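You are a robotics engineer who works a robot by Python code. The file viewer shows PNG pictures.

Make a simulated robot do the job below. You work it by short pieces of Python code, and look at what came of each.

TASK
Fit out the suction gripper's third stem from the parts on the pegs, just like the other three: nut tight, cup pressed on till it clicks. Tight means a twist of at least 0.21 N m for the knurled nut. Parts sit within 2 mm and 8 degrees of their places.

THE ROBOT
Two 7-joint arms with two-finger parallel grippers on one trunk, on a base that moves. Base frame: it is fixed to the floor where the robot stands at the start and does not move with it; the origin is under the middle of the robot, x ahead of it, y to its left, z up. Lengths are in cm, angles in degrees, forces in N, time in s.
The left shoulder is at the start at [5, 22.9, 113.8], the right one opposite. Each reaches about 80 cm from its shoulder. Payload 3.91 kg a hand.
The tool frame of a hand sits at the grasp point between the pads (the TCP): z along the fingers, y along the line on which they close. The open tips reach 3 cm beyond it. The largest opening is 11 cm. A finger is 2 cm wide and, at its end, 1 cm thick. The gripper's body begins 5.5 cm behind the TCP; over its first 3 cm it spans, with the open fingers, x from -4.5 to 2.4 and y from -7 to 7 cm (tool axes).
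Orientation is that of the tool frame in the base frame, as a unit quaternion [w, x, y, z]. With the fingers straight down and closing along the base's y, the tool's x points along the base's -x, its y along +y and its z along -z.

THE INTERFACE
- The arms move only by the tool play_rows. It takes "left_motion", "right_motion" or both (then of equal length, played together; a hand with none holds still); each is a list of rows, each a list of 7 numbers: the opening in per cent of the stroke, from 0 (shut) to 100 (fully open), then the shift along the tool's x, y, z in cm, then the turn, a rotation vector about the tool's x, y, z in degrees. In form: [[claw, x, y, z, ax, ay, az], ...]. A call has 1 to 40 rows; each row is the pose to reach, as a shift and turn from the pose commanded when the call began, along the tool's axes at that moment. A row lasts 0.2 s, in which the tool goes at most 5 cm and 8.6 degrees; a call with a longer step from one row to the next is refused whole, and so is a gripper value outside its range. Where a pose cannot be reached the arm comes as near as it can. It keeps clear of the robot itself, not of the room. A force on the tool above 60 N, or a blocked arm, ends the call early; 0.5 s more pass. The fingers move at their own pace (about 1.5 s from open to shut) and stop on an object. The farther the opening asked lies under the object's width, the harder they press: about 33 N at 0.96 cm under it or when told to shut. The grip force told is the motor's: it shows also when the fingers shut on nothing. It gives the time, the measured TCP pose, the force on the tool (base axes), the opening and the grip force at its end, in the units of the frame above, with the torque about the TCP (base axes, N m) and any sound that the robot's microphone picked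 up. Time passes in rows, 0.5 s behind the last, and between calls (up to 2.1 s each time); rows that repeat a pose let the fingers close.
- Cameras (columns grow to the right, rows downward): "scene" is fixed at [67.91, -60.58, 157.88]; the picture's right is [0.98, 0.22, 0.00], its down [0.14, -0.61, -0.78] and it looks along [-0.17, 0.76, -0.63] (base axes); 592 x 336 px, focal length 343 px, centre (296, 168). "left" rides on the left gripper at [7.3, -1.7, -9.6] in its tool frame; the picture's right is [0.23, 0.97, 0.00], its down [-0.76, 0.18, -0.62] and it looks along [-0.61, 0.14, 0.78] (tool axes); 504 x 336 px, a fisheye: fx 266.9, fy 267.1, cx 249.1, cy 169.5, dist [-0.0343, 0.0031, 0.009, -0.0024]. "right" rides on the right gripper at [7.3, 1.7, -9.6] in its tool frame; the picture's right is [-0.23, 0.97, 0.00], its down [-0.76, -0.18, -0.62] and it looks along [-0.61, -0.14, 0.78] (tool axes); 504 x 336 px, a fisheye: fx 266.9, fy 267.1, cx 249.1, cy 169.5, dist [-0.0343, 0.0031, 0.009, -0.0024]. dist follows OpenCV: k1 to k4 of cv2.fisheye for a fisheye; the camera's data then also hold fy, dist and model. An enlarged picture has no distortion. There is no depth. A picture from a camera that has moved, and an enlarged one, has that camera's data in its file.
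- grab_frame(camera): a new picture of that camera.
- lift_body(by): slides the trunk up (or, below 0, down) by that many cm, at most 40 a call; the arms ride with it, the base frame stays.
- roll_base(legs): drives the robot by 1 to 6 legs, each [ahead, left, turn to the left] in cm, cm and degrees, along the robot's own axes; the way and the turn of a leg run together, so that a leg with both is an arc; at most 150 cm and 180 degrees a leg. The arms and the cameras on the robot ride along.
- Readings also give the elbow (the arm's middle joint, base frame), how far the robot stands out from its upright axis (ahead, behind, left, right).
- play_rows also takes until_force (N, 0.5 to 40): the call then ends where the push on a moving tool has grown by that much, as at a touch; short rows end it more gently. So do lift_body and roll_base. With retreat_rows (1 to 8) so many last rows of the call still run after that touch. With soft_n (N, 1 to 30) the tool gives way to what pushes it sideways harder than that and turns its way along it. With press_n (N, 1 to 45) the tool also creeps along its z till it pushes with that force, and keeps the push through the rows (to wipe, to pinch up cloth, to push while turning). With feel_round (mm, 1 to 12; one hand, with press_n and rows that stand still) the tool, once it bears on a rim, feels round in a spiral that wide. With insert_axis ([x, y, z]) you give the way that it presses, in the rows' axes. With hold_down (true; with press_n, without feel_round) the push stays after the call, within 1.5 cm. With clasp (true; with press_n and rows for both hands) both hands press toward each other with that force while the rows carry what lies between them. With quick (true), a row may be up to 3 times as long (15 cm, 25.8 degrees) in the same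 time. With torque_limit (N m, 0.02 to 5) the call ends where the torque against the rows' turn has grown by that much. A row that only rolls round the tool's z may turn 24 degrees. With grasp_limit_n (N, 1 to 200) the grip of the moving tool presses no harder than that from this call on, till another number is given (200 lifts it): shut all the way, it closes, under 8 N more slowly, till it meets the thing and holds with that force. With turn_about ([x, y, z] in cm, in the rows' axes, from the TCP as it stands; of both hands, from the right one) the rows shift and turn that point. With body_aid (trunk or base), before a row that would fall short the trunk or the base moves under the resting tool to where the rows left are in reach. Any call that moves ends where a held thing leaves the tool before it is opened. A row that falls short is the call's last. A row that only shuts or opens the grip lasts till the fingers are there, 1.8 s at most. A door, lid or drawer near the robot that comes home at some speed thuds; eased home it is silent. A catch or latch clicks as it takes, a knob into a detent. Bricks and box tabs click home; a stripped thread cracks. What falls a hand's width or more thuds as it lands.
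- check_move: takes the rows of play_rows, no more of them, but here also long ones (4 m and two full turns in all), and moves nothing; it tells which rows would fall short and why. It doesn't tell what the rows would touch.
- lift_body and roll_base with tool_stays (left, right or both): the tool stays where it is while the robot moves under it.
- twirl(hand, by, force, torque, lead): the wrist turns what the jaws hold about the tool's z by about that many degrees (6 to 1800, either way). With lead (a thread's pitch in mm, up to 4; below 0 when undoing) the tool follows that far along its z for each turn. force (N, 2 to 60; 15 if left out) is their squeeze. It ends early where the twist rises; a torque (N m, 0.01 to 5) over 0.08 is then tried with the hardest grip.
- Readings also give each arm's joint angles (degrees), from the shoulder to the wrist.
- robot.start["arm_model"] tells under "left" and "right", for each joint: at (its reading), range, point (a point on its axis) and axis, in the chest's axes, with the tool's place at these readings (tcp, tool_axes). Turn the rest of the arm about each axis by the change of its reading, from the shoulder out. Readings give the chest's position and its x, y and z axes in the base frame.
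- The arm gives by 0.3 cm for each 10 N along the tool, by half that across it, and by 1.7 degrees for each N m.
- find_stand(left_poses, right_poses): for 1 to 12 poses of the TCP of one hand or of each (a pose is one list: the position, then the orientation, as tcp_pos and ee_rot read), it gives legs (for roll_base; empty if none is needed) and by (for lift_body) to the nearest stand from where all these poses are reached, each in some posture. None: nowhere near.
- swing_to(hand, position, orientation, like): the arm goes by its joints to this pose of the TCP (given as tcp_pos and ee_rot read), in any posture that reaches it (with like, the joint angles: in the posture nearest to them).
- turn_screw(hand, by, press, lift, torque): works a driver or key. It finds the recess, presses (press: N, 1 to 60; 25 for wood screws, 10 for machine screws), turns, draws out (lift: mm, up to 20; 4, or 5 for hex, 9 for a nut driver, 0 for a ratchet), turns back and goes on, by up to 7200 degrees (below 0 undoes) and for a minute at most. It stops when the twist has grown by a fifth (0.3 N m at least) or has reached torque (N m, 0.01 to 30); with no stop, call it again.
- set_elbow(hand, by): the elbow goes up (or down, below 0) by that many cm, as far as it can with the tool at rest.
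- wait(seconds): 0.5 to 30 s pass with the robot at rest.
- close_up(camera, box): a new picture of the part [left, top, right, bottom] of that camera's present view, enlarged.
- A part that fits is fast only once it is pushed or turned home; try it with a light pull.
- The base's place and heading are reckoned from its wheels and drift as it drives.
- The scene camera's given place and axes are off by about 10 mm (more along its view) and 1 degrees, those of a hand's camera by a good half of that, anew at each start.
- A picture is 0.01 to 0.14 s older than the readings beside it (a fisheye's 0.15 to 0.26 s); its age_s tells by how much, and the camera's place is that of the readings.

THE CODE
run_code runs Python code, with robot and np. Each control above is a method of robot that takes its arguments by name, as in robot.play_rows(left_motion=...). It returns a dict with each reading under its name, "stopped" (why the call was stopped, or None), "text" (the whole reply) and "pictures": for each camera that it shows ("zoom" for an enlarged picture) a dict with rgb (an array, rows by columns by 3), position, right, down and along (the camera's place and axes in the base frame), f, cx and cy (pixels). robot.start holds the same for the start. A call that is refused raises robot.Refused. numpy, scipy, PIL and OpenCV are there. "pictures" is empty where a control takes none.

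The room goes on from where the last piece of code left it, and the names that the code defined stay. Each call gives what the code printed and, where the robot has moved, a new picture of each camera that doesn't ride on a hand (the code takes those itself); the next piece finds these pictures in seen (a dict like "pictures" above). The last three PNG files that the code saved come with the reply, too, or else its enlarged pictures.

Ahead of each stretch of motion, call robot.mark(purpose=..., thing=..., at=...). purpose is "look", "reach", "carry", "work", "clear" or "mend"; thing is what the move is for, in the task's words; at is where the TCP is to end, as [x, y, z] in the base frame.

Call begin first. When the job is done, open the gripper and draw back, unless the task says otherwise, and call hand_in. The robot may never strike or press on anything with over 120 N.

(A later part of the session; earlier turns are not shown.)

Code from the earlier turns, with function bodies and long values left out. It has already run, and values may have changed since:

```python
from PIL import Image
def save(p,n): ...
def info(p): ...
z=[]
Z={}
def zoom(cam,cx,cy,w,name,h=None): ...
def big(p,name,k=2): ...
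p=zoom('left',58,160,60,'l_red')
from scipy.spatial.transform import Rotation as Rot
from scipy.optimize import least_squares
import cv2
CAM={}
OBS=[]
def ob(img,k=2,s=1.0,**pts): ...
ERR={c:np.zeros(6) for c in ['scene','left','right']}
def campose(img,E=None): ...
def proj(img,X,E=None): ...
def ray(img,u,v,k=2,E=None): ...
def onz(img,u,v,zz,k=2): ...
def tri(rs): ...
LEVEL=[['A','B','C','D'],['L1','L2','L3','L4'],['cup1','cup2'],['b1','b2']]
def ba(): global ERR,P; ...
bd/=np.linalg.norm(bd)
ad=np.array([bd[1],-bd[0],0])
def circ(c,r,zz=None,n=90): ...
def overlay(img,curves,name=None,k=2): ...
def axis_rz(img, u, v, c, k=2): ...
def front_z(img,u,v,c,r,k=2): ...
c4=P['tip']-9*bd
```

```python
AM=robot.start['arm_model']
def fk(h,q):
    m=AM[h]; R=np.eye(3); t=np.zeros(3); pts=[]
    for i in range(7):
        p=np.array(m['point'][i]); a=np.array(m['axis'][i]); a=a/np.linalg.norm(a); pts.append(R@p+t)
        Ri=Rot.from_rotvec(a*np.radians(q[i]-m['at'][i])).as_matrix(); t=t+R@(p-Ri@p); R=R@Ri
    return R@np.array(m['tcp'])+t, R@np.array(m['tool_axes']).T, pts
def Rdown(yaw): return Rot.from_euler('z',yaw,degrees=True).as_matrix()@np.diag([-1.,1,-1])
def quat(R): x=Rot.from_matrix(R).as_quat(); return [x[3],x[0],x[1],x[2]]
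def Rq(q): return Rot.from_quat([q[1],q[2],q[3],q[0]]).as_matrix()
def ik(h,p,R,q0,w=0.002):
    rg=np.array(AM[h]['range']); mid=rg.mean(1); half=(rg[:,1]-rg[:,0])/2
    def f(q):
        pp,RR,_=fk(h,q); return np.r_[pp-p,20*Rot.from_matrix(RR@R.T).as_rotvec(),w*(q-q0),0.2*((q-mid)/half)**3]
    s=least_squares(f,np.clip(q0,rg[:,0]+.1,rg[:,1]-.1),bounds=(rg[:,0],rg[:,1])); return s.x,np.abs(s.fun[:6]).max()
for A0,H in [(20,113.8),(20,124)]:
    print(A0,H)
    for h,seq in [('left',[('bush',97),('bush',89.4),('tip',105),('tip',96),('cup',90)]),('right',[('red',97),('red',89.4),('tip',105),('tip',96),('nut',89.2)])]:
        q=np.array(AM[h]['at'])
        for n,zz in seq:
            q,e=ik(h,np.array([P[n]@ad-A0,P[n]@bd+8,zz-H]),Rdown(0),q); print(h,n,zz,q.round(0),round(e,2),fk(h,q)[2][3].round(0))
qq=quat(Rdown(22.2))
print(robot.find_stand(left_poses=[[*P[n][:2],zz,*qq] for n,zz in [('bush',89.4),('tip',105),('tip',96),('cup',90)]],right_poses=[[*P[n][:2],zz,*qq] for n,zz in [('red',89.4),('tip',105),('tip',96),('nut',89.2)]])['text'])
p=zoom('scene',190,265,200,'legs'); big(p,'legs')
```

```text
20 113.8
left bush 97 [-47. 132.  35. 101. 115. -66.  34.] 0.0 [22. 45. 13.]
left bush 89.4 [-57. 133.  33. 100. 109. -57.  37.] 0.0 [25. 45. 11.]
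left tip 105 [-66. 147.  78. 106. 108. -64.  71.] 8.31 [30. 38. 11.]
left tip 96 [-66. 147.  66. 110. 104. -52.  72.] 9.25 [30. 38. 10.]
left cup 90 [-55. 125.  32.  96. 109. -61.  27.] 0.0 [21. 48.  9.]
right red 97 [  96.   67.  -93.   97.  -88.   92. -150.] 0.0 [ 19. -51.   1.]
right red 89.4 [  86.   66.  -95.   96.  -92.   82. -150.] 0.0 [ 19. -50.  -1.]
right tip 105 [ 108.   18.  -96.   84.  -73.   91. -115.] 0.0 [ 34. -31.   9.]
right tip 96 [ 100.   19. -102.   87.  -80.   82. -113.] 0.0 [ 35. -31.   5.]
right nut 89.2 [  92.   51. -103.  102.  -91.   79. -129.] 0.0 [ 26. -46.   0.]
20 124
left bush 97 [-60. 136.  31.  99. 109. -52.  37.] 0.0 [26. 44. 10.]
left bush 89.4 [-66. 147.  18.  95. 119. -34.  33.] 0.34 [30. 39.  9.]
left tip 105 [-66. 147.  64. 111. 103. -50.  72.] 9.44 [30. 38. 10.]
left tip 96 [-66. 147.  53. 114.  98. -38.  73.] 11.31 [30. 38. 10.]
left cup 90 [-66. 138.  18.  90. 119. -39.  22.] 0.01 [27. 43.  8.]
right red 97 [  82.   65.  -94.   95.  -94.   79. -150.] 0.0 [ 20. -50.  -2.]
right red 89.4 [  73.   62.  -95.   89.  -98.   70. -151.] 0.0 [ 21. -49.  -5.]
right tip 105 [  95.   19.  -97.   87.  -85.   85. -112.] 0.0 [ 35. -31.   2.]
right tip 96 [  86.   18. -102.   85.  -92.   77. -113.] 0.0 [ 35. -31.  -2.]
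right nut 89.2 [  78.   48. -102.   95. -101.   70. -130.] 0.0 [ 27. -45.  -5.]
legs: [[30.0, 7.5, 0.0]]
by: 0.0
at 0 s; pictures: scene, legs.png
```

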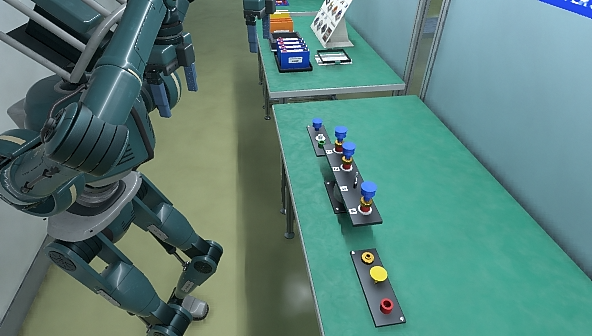

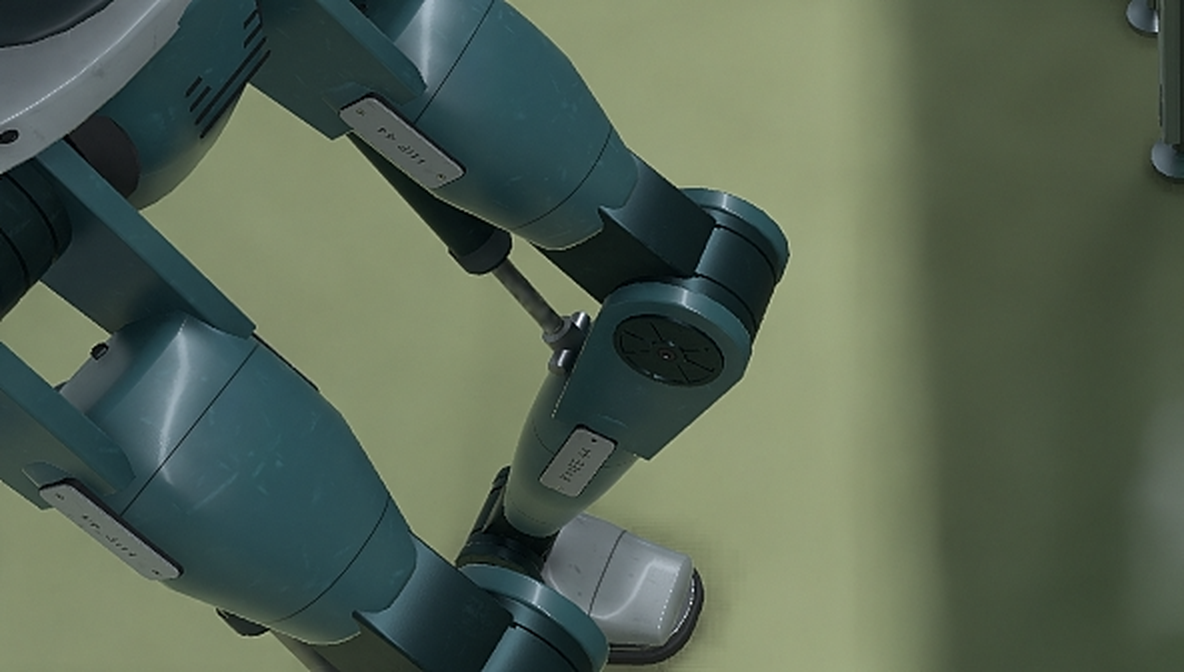

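```python
def show(r,hs=('left','right')):
    global last
    last=r
    print('stopped',r['stopped'],'t',r.get('clock'))
    for h in hs: print(h,r[h+'_tcp_pos'],r[h+'_ee_rot'],'F',r[h+'_ft_force'],'M',r[h+'_moment'],'w',r[h+'_gripper_width'],'g',r[h+'_grip_force'],'q',r[h+'_joint angles'])
    known=set(robot.start.keys())
    for k in r:
        if k not in known: print(k,':',r[k])
    print('base',r['robot x, y, heading'],r['chest position'])
goal=20*ad-8*bd; th=np.radians(22.1)
v=Rot.from_euler('z',-th/2).apply(goal)/np.sinc(th/2/np.pi); print(goal,v)
robot.mark(purpose='reach',thing='the parts on the pegs',at=(goal+35.5*ad+33.9*bd+[0,0,126.7]).round(1).tolist())
r=robot.roll_base(legs=[[float(v[0]),float(v[1]),22.1]]); show(r); print(r['text'])
for c in ['left','right']:
    p=robot.grab_frame(camera=c)['pictures'][c]; big(p,c+'1')
```

```text
[21.54022403  0.13692551  0.        ] [21.29890713 -4.01899987  0.        ]
stopped None t 2.0
left [42.0, 44.93, 126.83] [0.0, -0.189, 0.982, 0.0] F [0.6, 0.4, 0.9] M [0.0, -0.03, 0.03] w 11.01 g 0.0 q [-5.4, 135.4, 31.0, 91.0, 137.8, -105.5, 23.2]
right [48.89, 9.4, 125.77] [0.0, -0.189, 0.982, 0.001] F [0.4, -0.8, 0.8] M [0.0, 0.0, -0.01] w 10.99 g 0.1 q [122.1, 13.1, -65.0, 94.3, -52.5, 115.2, -82.8]
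base [21.38, 0.19, 21.9] [21.55, 0.14, 113.85]
clock: 2.0
left_tcp_pos: [42.0, 44.93, 126.83]
left_ee_rot: [0.0, -0.189, 0.982, 0.0]
left_ft_force: [0.6, 0.4, 0.9]
left_moment: [0.0, -0.03, 0.03]
left_gripper_width: 11.01
left_grip_force: 0.0
left_joint angles: [-5.4, 135.4, 31.0, 91.0, 137.8, -105.5, 23.2]
left_elbow: [13.55, 44.25, 136.38]
right_tcp_pos: [48.89, 9.4, 125.77]
right_ee_rot: [0.0, -0.189, 0.982, 0.001]
right_ft_force: [0.4, -0.8, 0.8]
right_moment: [0.0, 0.0, -0.01]
right_gripper_width: 10.99
right_grip_force: 0.1
right_joint angles: [122.1, 13.1, -65.0, 94.3, -52.5, 115.2, -82.8]
right_elbow: [60.45, -14.73, 130.62]
trunk travel left (down, up): [-35.8, 14.5]
robot x, y, heading: [21.38, 0.19, 21.9]
stands out: [40.1, 29.5, 51.2, 34.5]
chest position: [21.55, 0.14, 113.85]
chest axes: [[0.9285, 0.3713, -0.0003], [-0.3713, 0.9285, -0.0001], [0.0002, 0.0002, 1.0]]
at 2 s; pictures: scene, left1.png, right1.png
```

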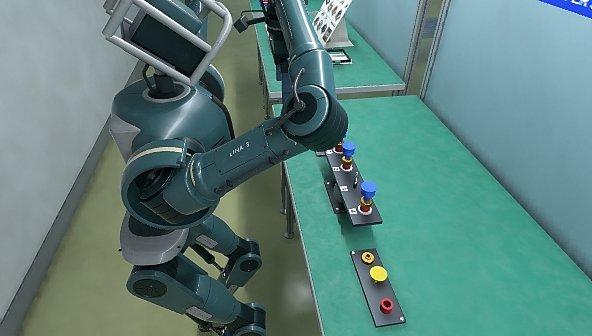

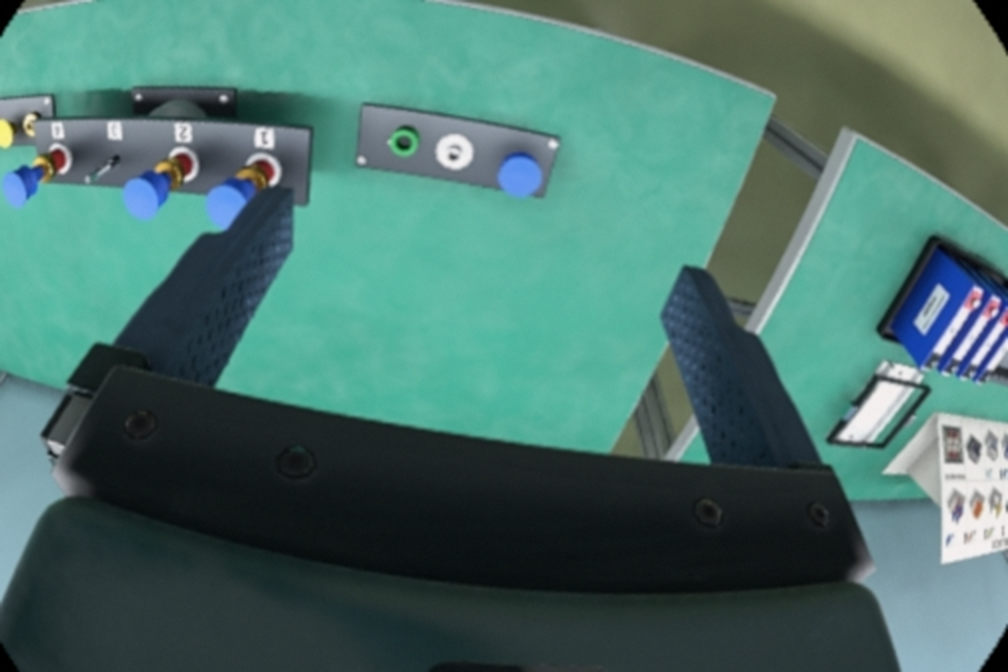

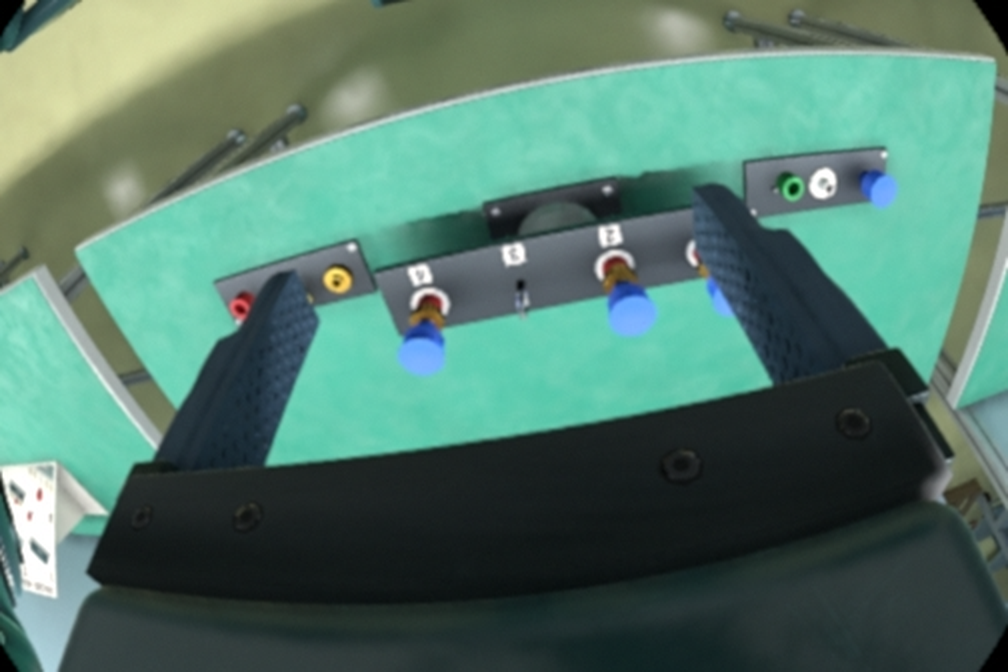

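```python
TCP={}
def fish(p,X):
    R=np.array([p['right'],p['down'],p['along']]); q=R@(np.asarray(X)-p['position']); rr=np.hypot(q[0],q[1]); t=np.arctan2(rr,q[2]); k=p['dist']
    td=t*(1+k[0]*t**2+k[1]*t**4+k[2]*t**6+k[3]*t**8); return p['f']*td*q[0]/rr+p['cx'],p['fy']*td*q[1]/rr+p['cy']
def look(cam,X,w,name):
    if cam=='scene': u,v=proj('scene0',X); h=w*336/592; W=592
    else: u,v=fish(robot.grab_frame(camera=cam)['pictures'][cam],X); h=w; W=504
    u=float(np.clip(u,w/2,W-w/2)); v=float(np.clip(v,h/2,336-h/2))
    p=zoom(cam,u,v,w,name,h); CAM[name]=cam; big(p,name)
    if cam!='scene': TCP[name]=(np.array(last[cam+'_tcp_pos']),Rq(last[cam+'_ee_rot']))
    return p
OLD=set(Z)
look('left',P['bush'],115,'l1p'); look('left',(P['L2']+P['tip'])/2,135,'l1b'); look('right',P['L3']+[0,0,1],150,'r1b');
```

```text
at 2 s; pictures: l1p.png, l1b.png, r1b.png
```

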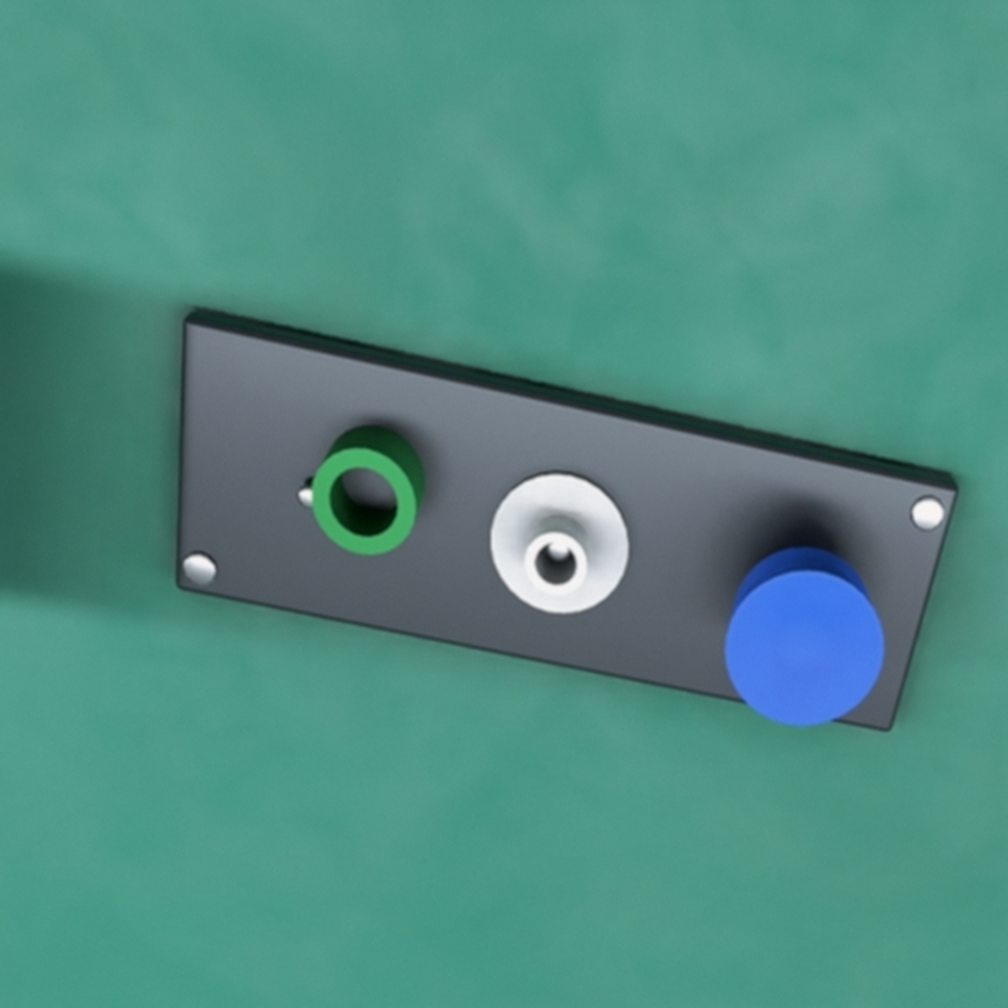

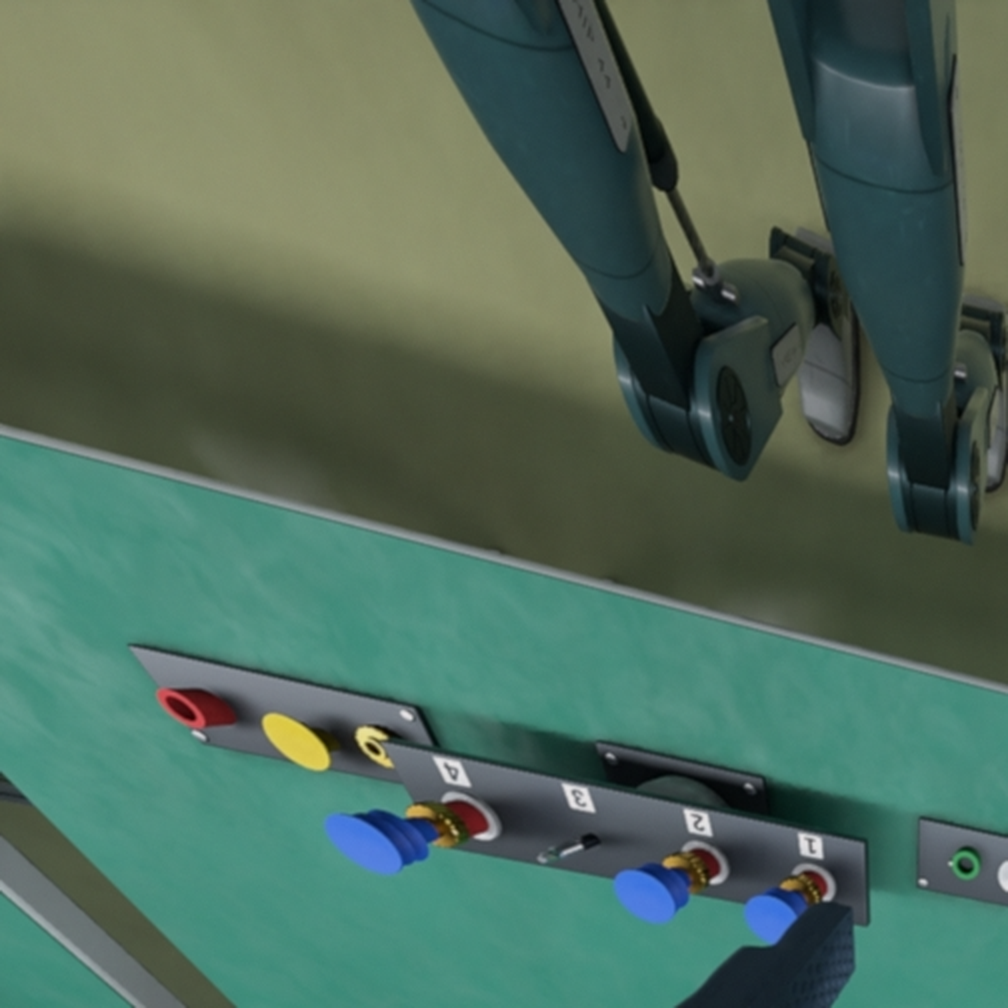

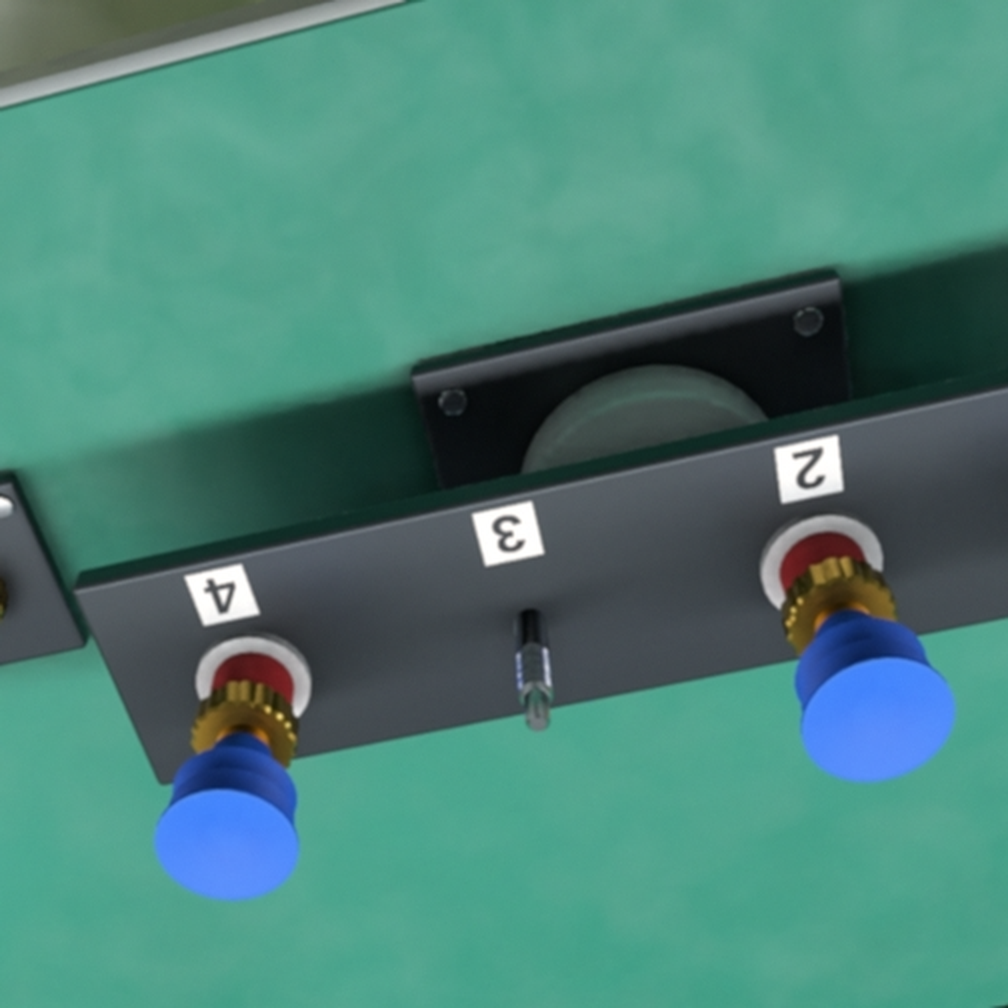

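```python
look('right',P['bush'],85,'r1p'); look('right',(P['nut']+P['red'])/2,90,'r1n');
```

```text
at 2 s; pictures: r1p.png, r1n.png
```

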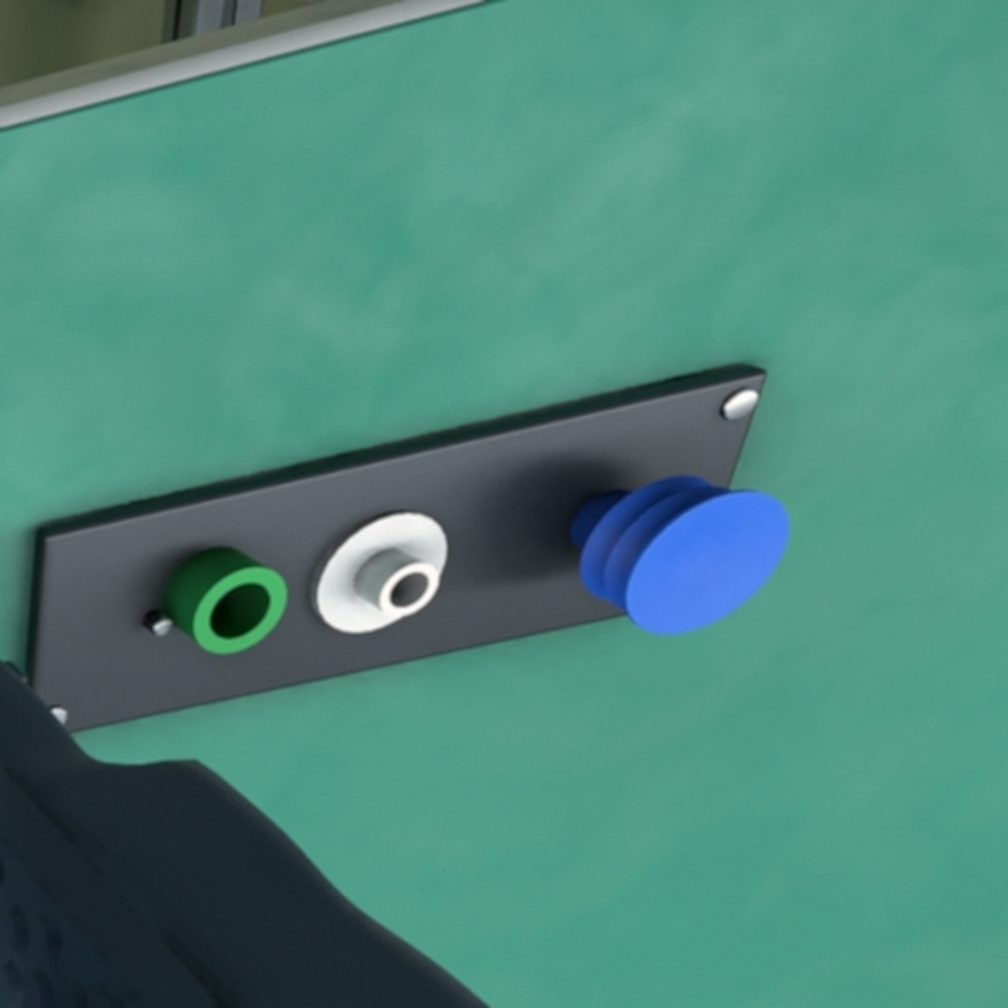

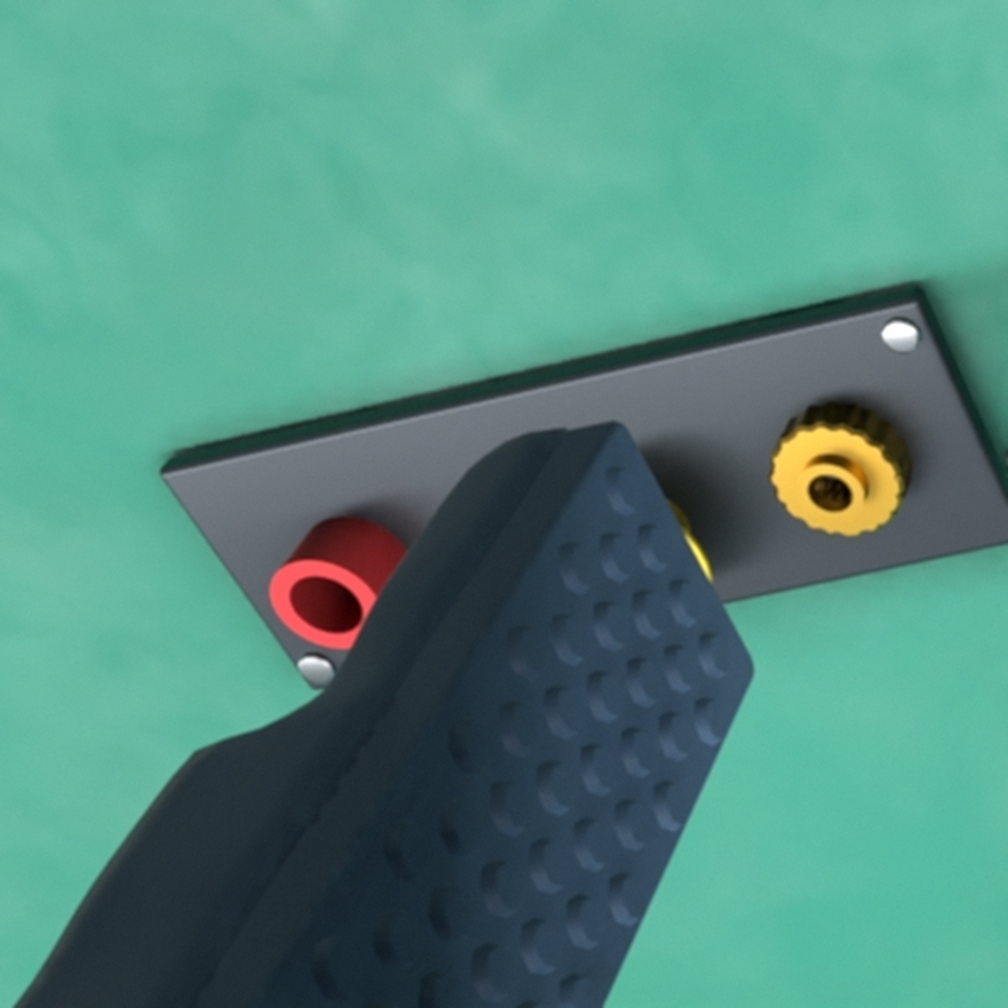

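```python
ob('l1p',A=(927,513),B=(199,568),bush=(556,563),green=(364,501),cup=(804,647))
ob('l1b',red=(182,707),C=(406,714),L1=(810,845),L2=(698,821.5),L3=(578,797),L4=(451.5,771),cup2=(645,896),cup4=(364,844),b1=(750,787),b2=(612,758))
ob('r1b',b1=(808,321),b2=(452,402),L2=(809,469),L3=(508,534),L4=(222,595),cup2=(877,719),cup4=(228,844),tip=(538,722))
ob('s34',cup4=(678,271))
ob('r1p',A=(740,404),bush=(409,589),green=(241,610),cup=(707,562))
ob('r1n',C=(900,335),nut=(830,492),red=(326,604),D=(316,669))
def tool(h,v): return np.array(last[h+'_tcp_pos'])+Rq(last[h+'_ee_rot'])@np.array(v)
look('left',tool('left',[0,-5.5,2.5]),60,'lfa'); look('left',tool('left',[0,5.5,2.5]),60,'lfb');look('right',tool('right',[0,5.5,2.5]),60,'rfb');
```

```text
at 2 s; pictures: lfa.png, lfb.png, rfb.png
```

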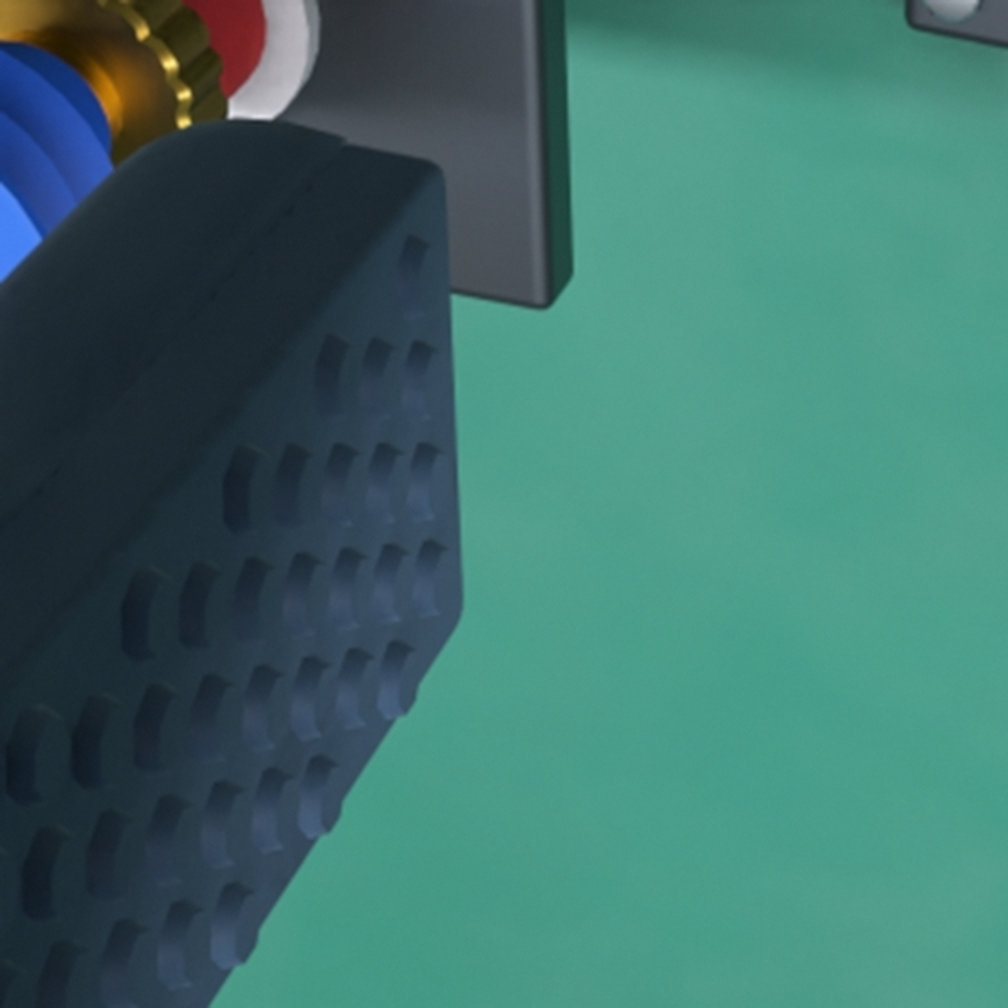

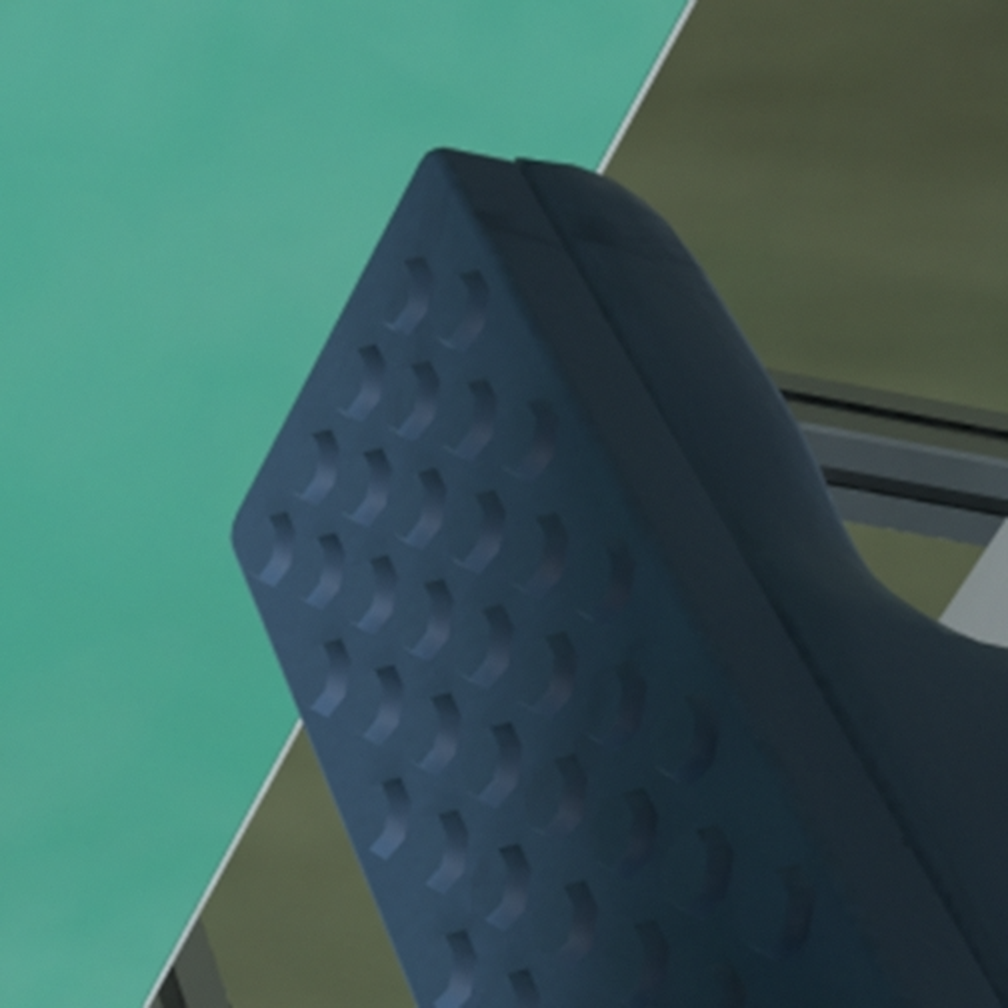

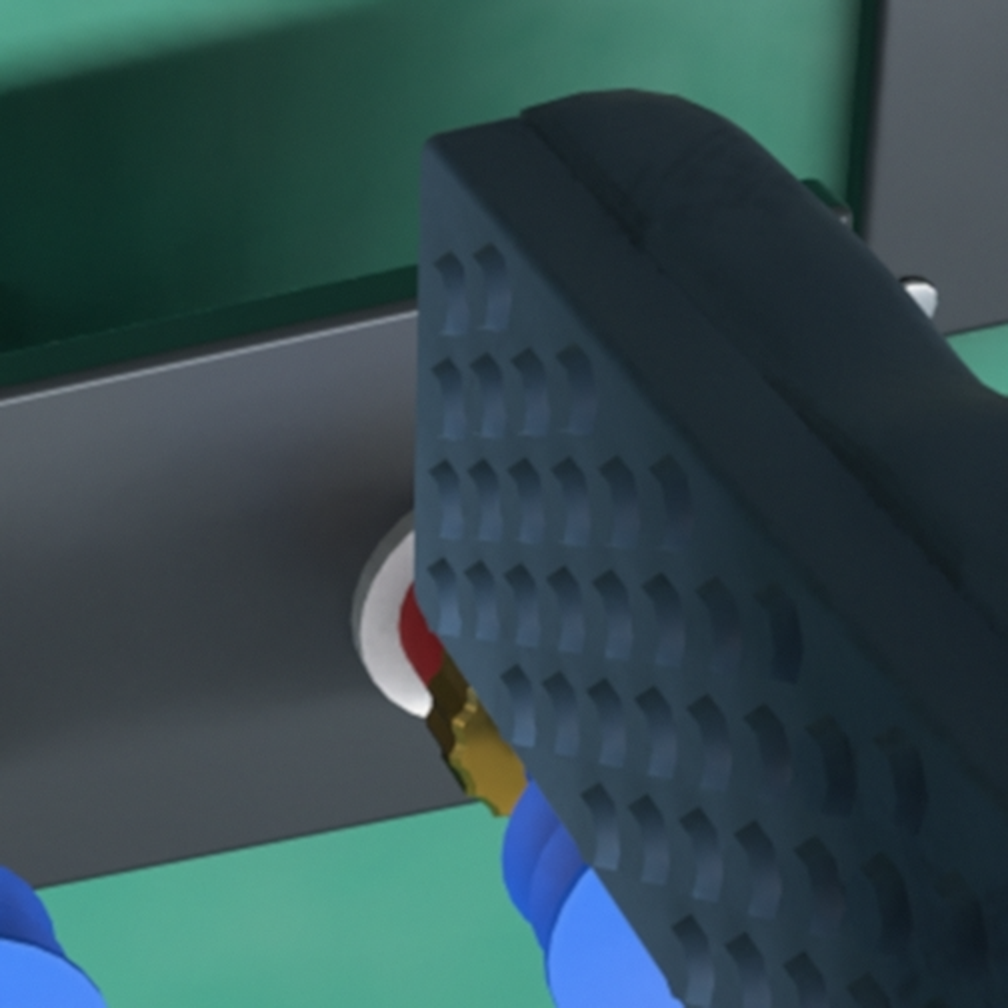

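```python
FOB=[]
def fob(img,side,w,near=None,far=None):
    if near: FOB.append((img,1,side,w,near[0]/2,near[1]/2))
    if far: FOB.append((img,-1,side,w,far[0]/2,far[1]/2))
fob('lfa',-1,11,(442,163),(464,615)); fob('lfb',1,11,(432,145),(229,532)); fob('rfb',1,11,(425,137),(413,597)); fob('r1n',-1,11,(619,419),(756,668))
ERR['drift']=np.zeros(3); ERR['fing']=np.array([1.0,0,3.0])
def grp(img): return CAM[img]+str(np.round(Z[img]['position'],2).tolist())
_RC={}
def campose(img,E=None,raw=False):
    E=E or ERR; p=Z[img]; e=E[CAM[img]]
    key=(img,id(p))
    if key not in _RC:
        U,_,Vt=np.linalg.svd(np.array([p['right'],p['down'],p['along']],float).T); _RC[key]=U@Vt
    R=_RC[key]
    t,R=np.array(p['position'])+R@e[:3], R@cv2.Rodrigues(np.radians(e[3:]))[0]
    if raw or CAM[img]=='scene': return t,R
    g=E.get(grp(img))
    if g is not None: t=t+g[:3]; R=cv2.Rodrigues(np.radians(g[3:]))[0]@R
    if img in OLD:
        d=E['drift']; Rd=cv2.Rodrigues(np.radians([0,0,d[2]]))[0]; t=Rd@t+[d[0],d[1],0]; R=Rd@R
    return t,R
def projT(img,v,E=None):
    t,R=campose(img,E,True); p=Z[img]; X=TCP[img][0]+np.asarray(v)@TCP[img][1].T; q=(X-t)@R
    return np.stack([p['f']*q[...,0]/q[...,2]+p['cx'],p['f']*q[...,1]/q[...,2]+p['cy']],-1)
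LEVEL=[['A','B','C','D'],['L1','L2','L3','L4'],['cup1','cup2','cup4'],['b1','b2']]
def ba(showp=('bush','cup','nut','red','tip','A','L3','cup2')):
    global ERR,P
    names=sorted({o[1] for o in OBS})
    pri={'scene':([0]*6,[.7,.7,1.2,.7,.7,.7]),'left':([0]*6,[.4,.4,.6,.4,.4,.4]),'right':([0]*6,[.4,.4,.6,.4,.4,.4]),'drift':([0]*3,[.4,.4,.4]),'fing':([1,0,3.0],[.2,.05,.05])}
    for o in OBS:
        if CAM[o[0]]!='scene': pri[grp(o[0])]=([0]*6,[.06]*3+[.06]*3)
    keys=list(pri); x0=[ERR.get(k,np.array(pri[k][0],float)) for k in keys]+[P[n] if n in P else tri([ray(o[0],o[2],o[3],1) for o in OBS if o[1]==n]) for n in names]
    idx=np.cumsum([0]+[len(a) for a in x0])
    def un(x):
        pa=[x[idx[i]:idx[i+1]] for i in range(len(x0))]; return dict(zip(keys,pa)),dict(zip(names,pa[len(keys):]))
    def f(x):
        E,Pp=un(x); r=[]; cp={}
        for img,n,u,v,s in OBS:
            if img not in cp: cp[img]=campose(img,E)
            t,R=cp[img]; q=(Pp[n]-t)@R; p=Z[img]; r+=[(p['f']*q[0]/q[2]+p['cx']-u)/(0.5*s),(p['f']*q[1]/q[2]+p['cy']-v)/(0.5*s)]
        wx,dy,zt=E['fing']
        for img,sx,sy,w,u,v in FOB: r+=list((projT(img,[sx*wx,sy*(w/2+dy),zt],E)-[u,v])/(Z[img]['f']/1000))
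        for k in keys: r+=list((E[k]-pri[k][0])/pri[k][1])
        for g in LEVEL:
            zs=np.array([Pp[n][2] for n in g if n in Pp]); r+=list((zs-zs.mean())/0.02)
        return np.array(r)
    s=least_squares(f,np.concatenate(x0)); ERR,P=un(s.x)
    sd=np.sqrt(np.diag(np.linalg.inv(s.jac.T@s.jac))); Es,Ps=un(sd); no=2*len(OBS)
    print('rms',np.sqrt(np.mean(s.fun[:no]**2)).round(2),'fing',s.fun[no:no+2*len(FOB)].round(1))
    for c in keys: print(c,ERR[c].round(2),Es[c].round(2) if c in keys[:5] else '')
    for n in showp: print(n,P[n].round(2),Ps[n].round(2))
    for o,rr in zip(OBS,s.fun[:no].reshape(-1,2)):
        if np.abs(rr).max()>2: print('big',o,rr.round(1))
ba()
def chest(): return np.array(last['chest position']),np.array(last['chest axes']).T
cp,cR=chest(); YAW=22.1; RD=Rdown(YAW)
q0=np.array(last['left_joint angles'])
for seed in ([96,60,-93,97,92,-92,30],[96,60,93,97,92,-92,30],[96,60,-93,97,-88,92,-150],[60,70,-50,97,100,-92,30]):
    q,e=ik('left',cR.T@(np.array([*P['bush'][:2],96])-cp),cR.T@RD,np.array(seed,float)); print(q.round(0),round(e,2),fk('left',q)[2][3].round(0))
    for s_ in (.25,.5,.75):
        p_,R_,_=fk('left',q0+(q-q0)*s_); print('   ',(cp+cR@p_).round(0),R_[:,2].round(2))
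```

```text
rms 0.52 fing [ 0.6 -0.4 -0.5 -0.3 -0.2  0.3  0.2  0.5 -0.8 -0.5  0.7  0.   0.6  0.4
 -0.4  0.2]
scene [ 0.38  0.16  0.19  0.51 -0.26 -0.66] [0.27 0.19 0.34 0.09 0.15 0.16]
left [ 0.57  0.23  0.02 -0.42 -0.44  0.38] [0.02 0.05 0.13 0.14 0.07 0.06]
right [ 0.09  0.48  0.5   0.79  0.42 -0.12] [0.02 0.05 0.13 0.13 0.08 0.05]
drift [-0.11 -0.02  0.47] [0.09 0.09 0.07]
fing [0.95 0.01 3.  ] [0.01 0.05 0.05]
left[28.54, 32.15, 136.4] [-0.02 -0.04 -0.04 -0.03  0.03  0.03] 
right[21.5, 0.02, 135.3] [ 0.02  0.04  0.01  0.05  0.   -0.03] 
left[36.07, 40.53, 136.36] [ 0.02  0.04  0.03  0.02 -0.03 -0.01] 
right[41.5, 8.21, 135.32] [-0.02 -0.04  0.   -0.03  0.01  0.  ] 
bush [52.62 47.22 87.12] [0.13 0.1  0.21]
cup [50.1  53.27 89.42] [0.12 0.11 0.21]
nut [73.93 -4.18 86.98] [0.17 0.1  0.21]
red [ 78.91 -16.45  87.24] [0.19 0.14 0.22]
tip [68.11 15.03 97.47] [0.14 0.07 0.18]
A [46.53 54.82 85.42] [0.12 0.12 0.22]
L3 [65.16 13.78 92.03] [0.14 0.07 0.19]
cup2 [ 64.68  23.37 100.32] [0.12 0.06 0.17]
big ('r_nut', 'L4', 481.5, 253.5, 1.0) [2.7 0.1]
[ 95.  61. -94. 100.  92. -90.  39.] 0.0 [22. 49.  1.]
    [ 34.  57. 119.] [ 0.1  -0.15 -0.98]
    [ 35.  59. 106.] [ 0.07 -0.3  -0.95]
    [44. 53. 98.] [-0.02 -0.29 -0.96]
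[128. -20. 140. 100.  54.  56. 129.] 0.0 [29. 13. 17.]
    [ 26.  48. 155.] [ 0.86 -0.42  0.3 ]
    [-17.  63. 136.] [-0.47  0.36  0.81]
    [10. 74. 91.] [-0.38  0.67 -0.64]
[  96.   61.  -96.  100.  -87.   89. -142.] 0.0 [22. 49.  2.]
    [ 41.  72. 129.] [ 0.75  0.46 -0.47]
    [ 48.  73. 128.] [0.98 0.12 0.17]
    [ 59.  49. 112.] [ 0.6  -0.77 -0.21]
[ 80.  61. -75. 100.  86. -97.  38.] 0.0 [22. 49. -2.]
    [ 34.  56. 120.] [ 0.08 -0.12 -0.99]
    [ 35.  59. 107.] [ 0.05 -0.24 -0.97]
    [43. 55. 98.] [-0.03 -0.23 -0.97]
at 2 s; pictures: none, as the robot has not moved
```

```python
CMD={}
tgt=np.array([*P['bush'][:2],100.0])
robot.mark(purpose='reach',thing='white flanged bush on its peg',at=tgt.round(1).tolist())
r=robot.swing_to(hand='left',position=tgt.tolist(),orientation=[float(x) for x in quat(RD)],like=[88,62,-80,100,88,-97,38]); show(r)
CMD['left']=[tgt.copy(),RD.copy(),100.]
CMD['right']=[np.array(r['right_tcp_pos']),Rq(r['right_ee_rot']),100.]
look('left',P['bush'],215,'l2p');
```

```text
stopped None t 5.7
left [52.74, 47.37, 100.09] [-0.001, -0.194, 0.981, -0.002] F [0.2, 0.8, 0.2] M [0.0, 0.0, -0.01] w 11.01 g 0.2 q [87.3, 60.4, -77.1, 98.7, 90.5, -100.8, 38.8]
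right [48.93, 9.39, 125.79] [0.0, -0.189, 0.982, 0.001] F [-1.0, 0.0, -0.1] M [-0.01, 0.0, -0.04] w 10.99 g 0.1 q [122.2, 13.1, -65.1, 94.2, -52.4, 115.2, -82.9]
base [21.43, 0.2, 21.9] [21.7, 0.17, 113.88]
at 6 s; pictures: scene, l2p.png
```

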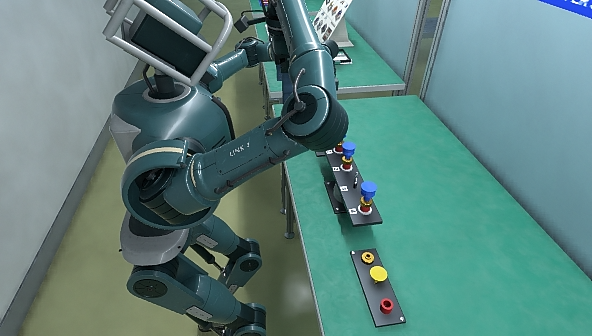

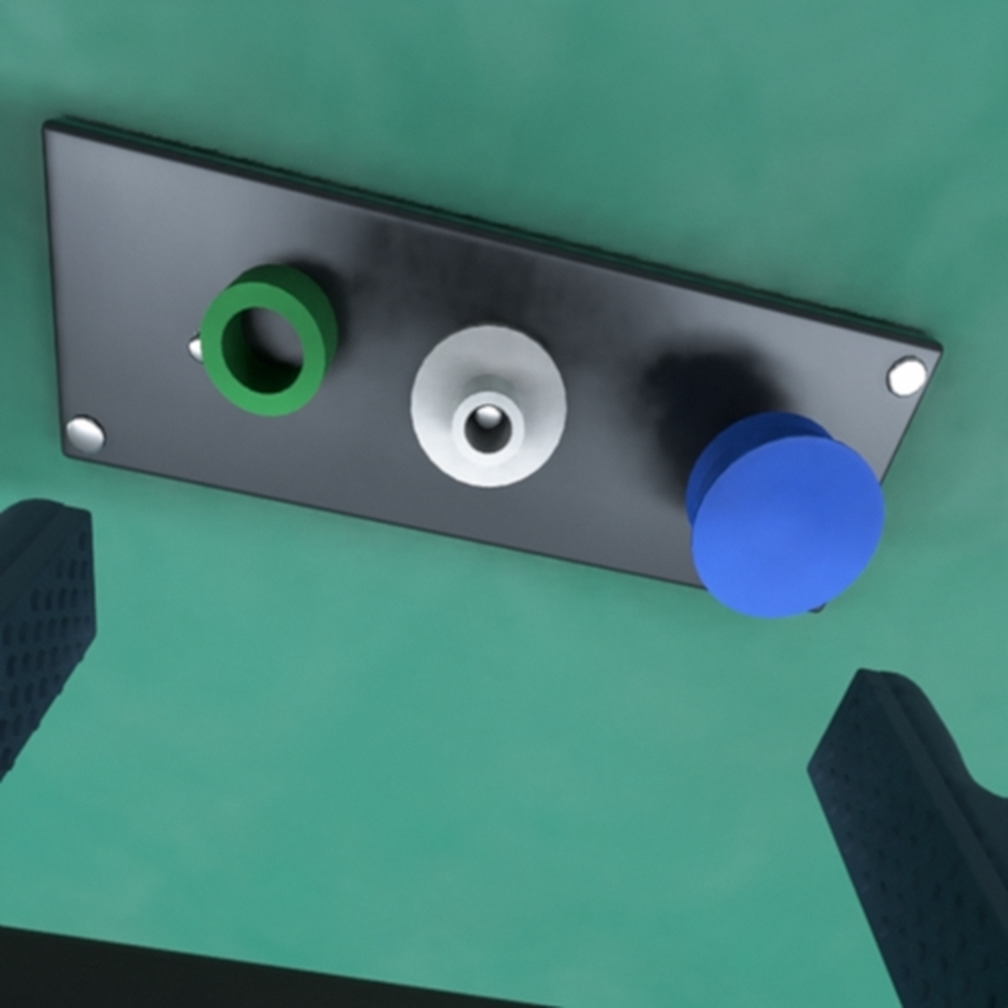

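```python
ob('l2p',A=(906,376),B=(85,434),bush=(488,428),green=(263,348),cup=(788,526))
ba()
def meas(h): return np.array(last[h+'_tcp_pos']),Rq(last[h+'_ee_rot'])
GR={'left':100.,'right':100.}
def path(pts,n,rad=3.0):
    pts=[np.array(p,float) for p in pts]; out=[pts[0]]
    for a,b,c in zip(pts,pts[1:],pts[2:]):
        la,lc=np.linalg.norm(a-b),np.linalg.norm(c-b); s=b+(a-b)/la*min(rad,la/2); e=b+(c-b)/lc*min(rad,lc/2)
        out+=[(1-t)**2*s+2*t*(1-t)*b+t*t*e for t in np.linspace(0,1,12)]
    out=np.array(out+[pts[-1]]); L=np.r_[0,np.cumsum(np.linalg.norm(np.diff(out,axis=0),axis=1))]
    s=(1-np.cos(np.pi*np.arange(1,n+1)/n))/2
    return np.stack([np.interp(s*L[-1],L,out[:,i]) for i in range(3)],1),s
def rows(h,way,n,R=None,g=None,rad=3.0,hold=0):
    p0,R0=meas(h); ps,s=path([p0]+list(way),n,rad)
    rv=np.zeros(3) if R is None else Rot.from_matrix(R0.T@R).as_rotvec(degrees=True)
    g=GR[h] if g is None else g; gs=np.broadcast_to(g,(n,))
    out=[[float(gg),*map(float,R0.T@(p-p0)),*map(float,rv*ss)] for p,ss,gg in zip(ps,s,gs)]
    return out+[out[-1]]*hold
def play(left=None,right=None,**kw):
    a={}
    if left: a['left_motion']=left
    if right: a['right_motion']=right
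    r=robot.play_rows(**a,**kw)
    if left: GR['left']=left[-1][0]
    if right: GR['right']=right[-1][0]
    show(r,[h for h in ('left','right') if h+'_motion' in a]); return r
def at(n,zz): return np.array([P[n][0],P[n][1],zz])
L=rows('left',[at('bush',93.2)],16,RD,g=28); Rr=rows('right',[at('red',104),at('red',94)],16,RD,g=38,rad=8)
print(robot.check_move(left_motion=L,right_motion=Rr)['text'], np.linalg.norm(np.diff(np.array(Rr)[:,1:4],axis=0),axis=1).max())
L=rows('left',[at('bush',93.2)],18,RD,g=28); Rr=rows('right',[at('red',104),at('red',94)],18,RD,g=38,rad=8)
```

```text
rms 0.56 fing [ 0.7 -0.4 -0.5 -0.3 -0.2  0.3  0.2  0.5 -0.8 -0.3  0.6  0.2  0.6  0.2
 -0.6  0.1]
scene [ 0.57  0.08  0.61  0.58 -0.42 -0.61] [0.26 0.18 0.27 0.08 0.13 0.14]
left [ 0.57  0.26 -0.03 -0.34 -0.41  0.4 ] [0.02 0.05 0.13 0.11 0.07 0.06]
right [ 0.07  0.49  0.45  0.83  0.5  -0.13] [0.02 0.05 0.12 0.11 0.08 0.05]
drift [-0.09 -0.05  0.52] [0.08 0.09 0.07]
fing [0.96 0.03 3.  ] [0.01 0.05 0.05]
left[28.54, 32.15, 136.4] [-0.03 -0.05 -0.01 -0.04  0.01  0.03] 
right[21.5, 0.02, 135.3] [ 0.03  0.05 -0.    0.05 -0.01 -0.03] 
left[36.07, 40.53, 136.36] [-0.02  0.04  0.05  0.01 -0.02  0.03] 
right[41.5, 8.21, 135.32] [-0.05 -0.01  0.01 -0.03  0.02  0.03] 
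left[46.68, 42.91, 109.59] [ 0.07 -0.04 -0.05 -0.01  0.01 -0.05] 
bush [52.44 47.18 87.34] [0.09 0.07 0.16]
cup [49.9  53.2  89.65] [0.08 0.08 0.16]
nut [73.73 -4.03 87.19] [0.13 0.08 0.16]
red [ 78.69 -16.24  87.46] [0.14 0.11 0.16]
tip [67.93 15.1  97.63] [0.1  0.06 0.15]
A [46.36 54.76 85.65] [0.08 0.08 0.16]
L3 [64.98 13.85 92.22] [0.1  0.06 0.15]
cup2 [ 64.52  23.41 100.46] [0.09 0.05 0.15]
big ('r_nut', 'L4', 481.5, 253.5, 1.0) [2.7 0.1]
every row is in reach 5.246095533401774
at 6 s; pictures: scene
```

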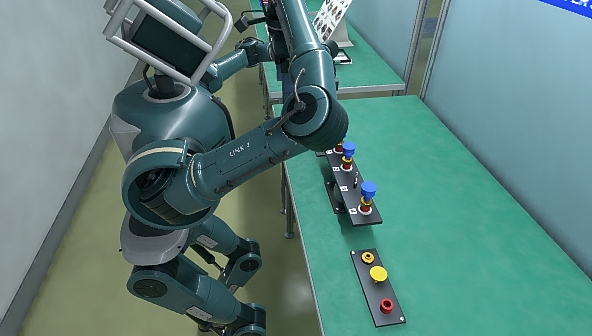

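```python
OBS[:]=[o for o in OBS if not(o[0]=='r_nut' and o[1]=='L4')]
robot.mark(purpose='reach',thing='white flanged bush (left) and red sleeve (right)',at=at('bush',93.2).round(1).tolist())
play(L,Rr)
look('left',P['bush']+[0,0,0.5],130,'l3p'); look('right',P['red']+[0,0,0.5],150,'r3p'); look('right',P['nut'],80,'r3n');
```

```text
stopped None t 9.6
left [52.3, 47.05, 93.23] [0.001, -0.191, 0.982, 0.001] F [-0.3, -0.8, 0.0] M [-0.01, 0.03, -0.02] w 3.05 g 0.1 q [79.7, 61.8, -79.7, 100.9, 85.2, -92.0, 38.7]
right [78.85, -16.22, 93.9] [-0.001, -0.19, 0.982, -0.001] F [0.3, 0.3, -1.1] M [0.0, 0.0, 0.0] w 4.14 g 0.0 q [96.2, 64.1, -99.8, 95.0, -87.7, 85.6, -149.4]
left joints allow a turn about the tool's z of : [210.0, -130.0]
right joints allow a turn about the tool's z of : [320.0, -20.0]
base [21.43, 0.2, 21.9] [21.7, 0.16, 113.93]
at 10 s; pictures: scene, l3p.png, r3p.png, r3n.png
```

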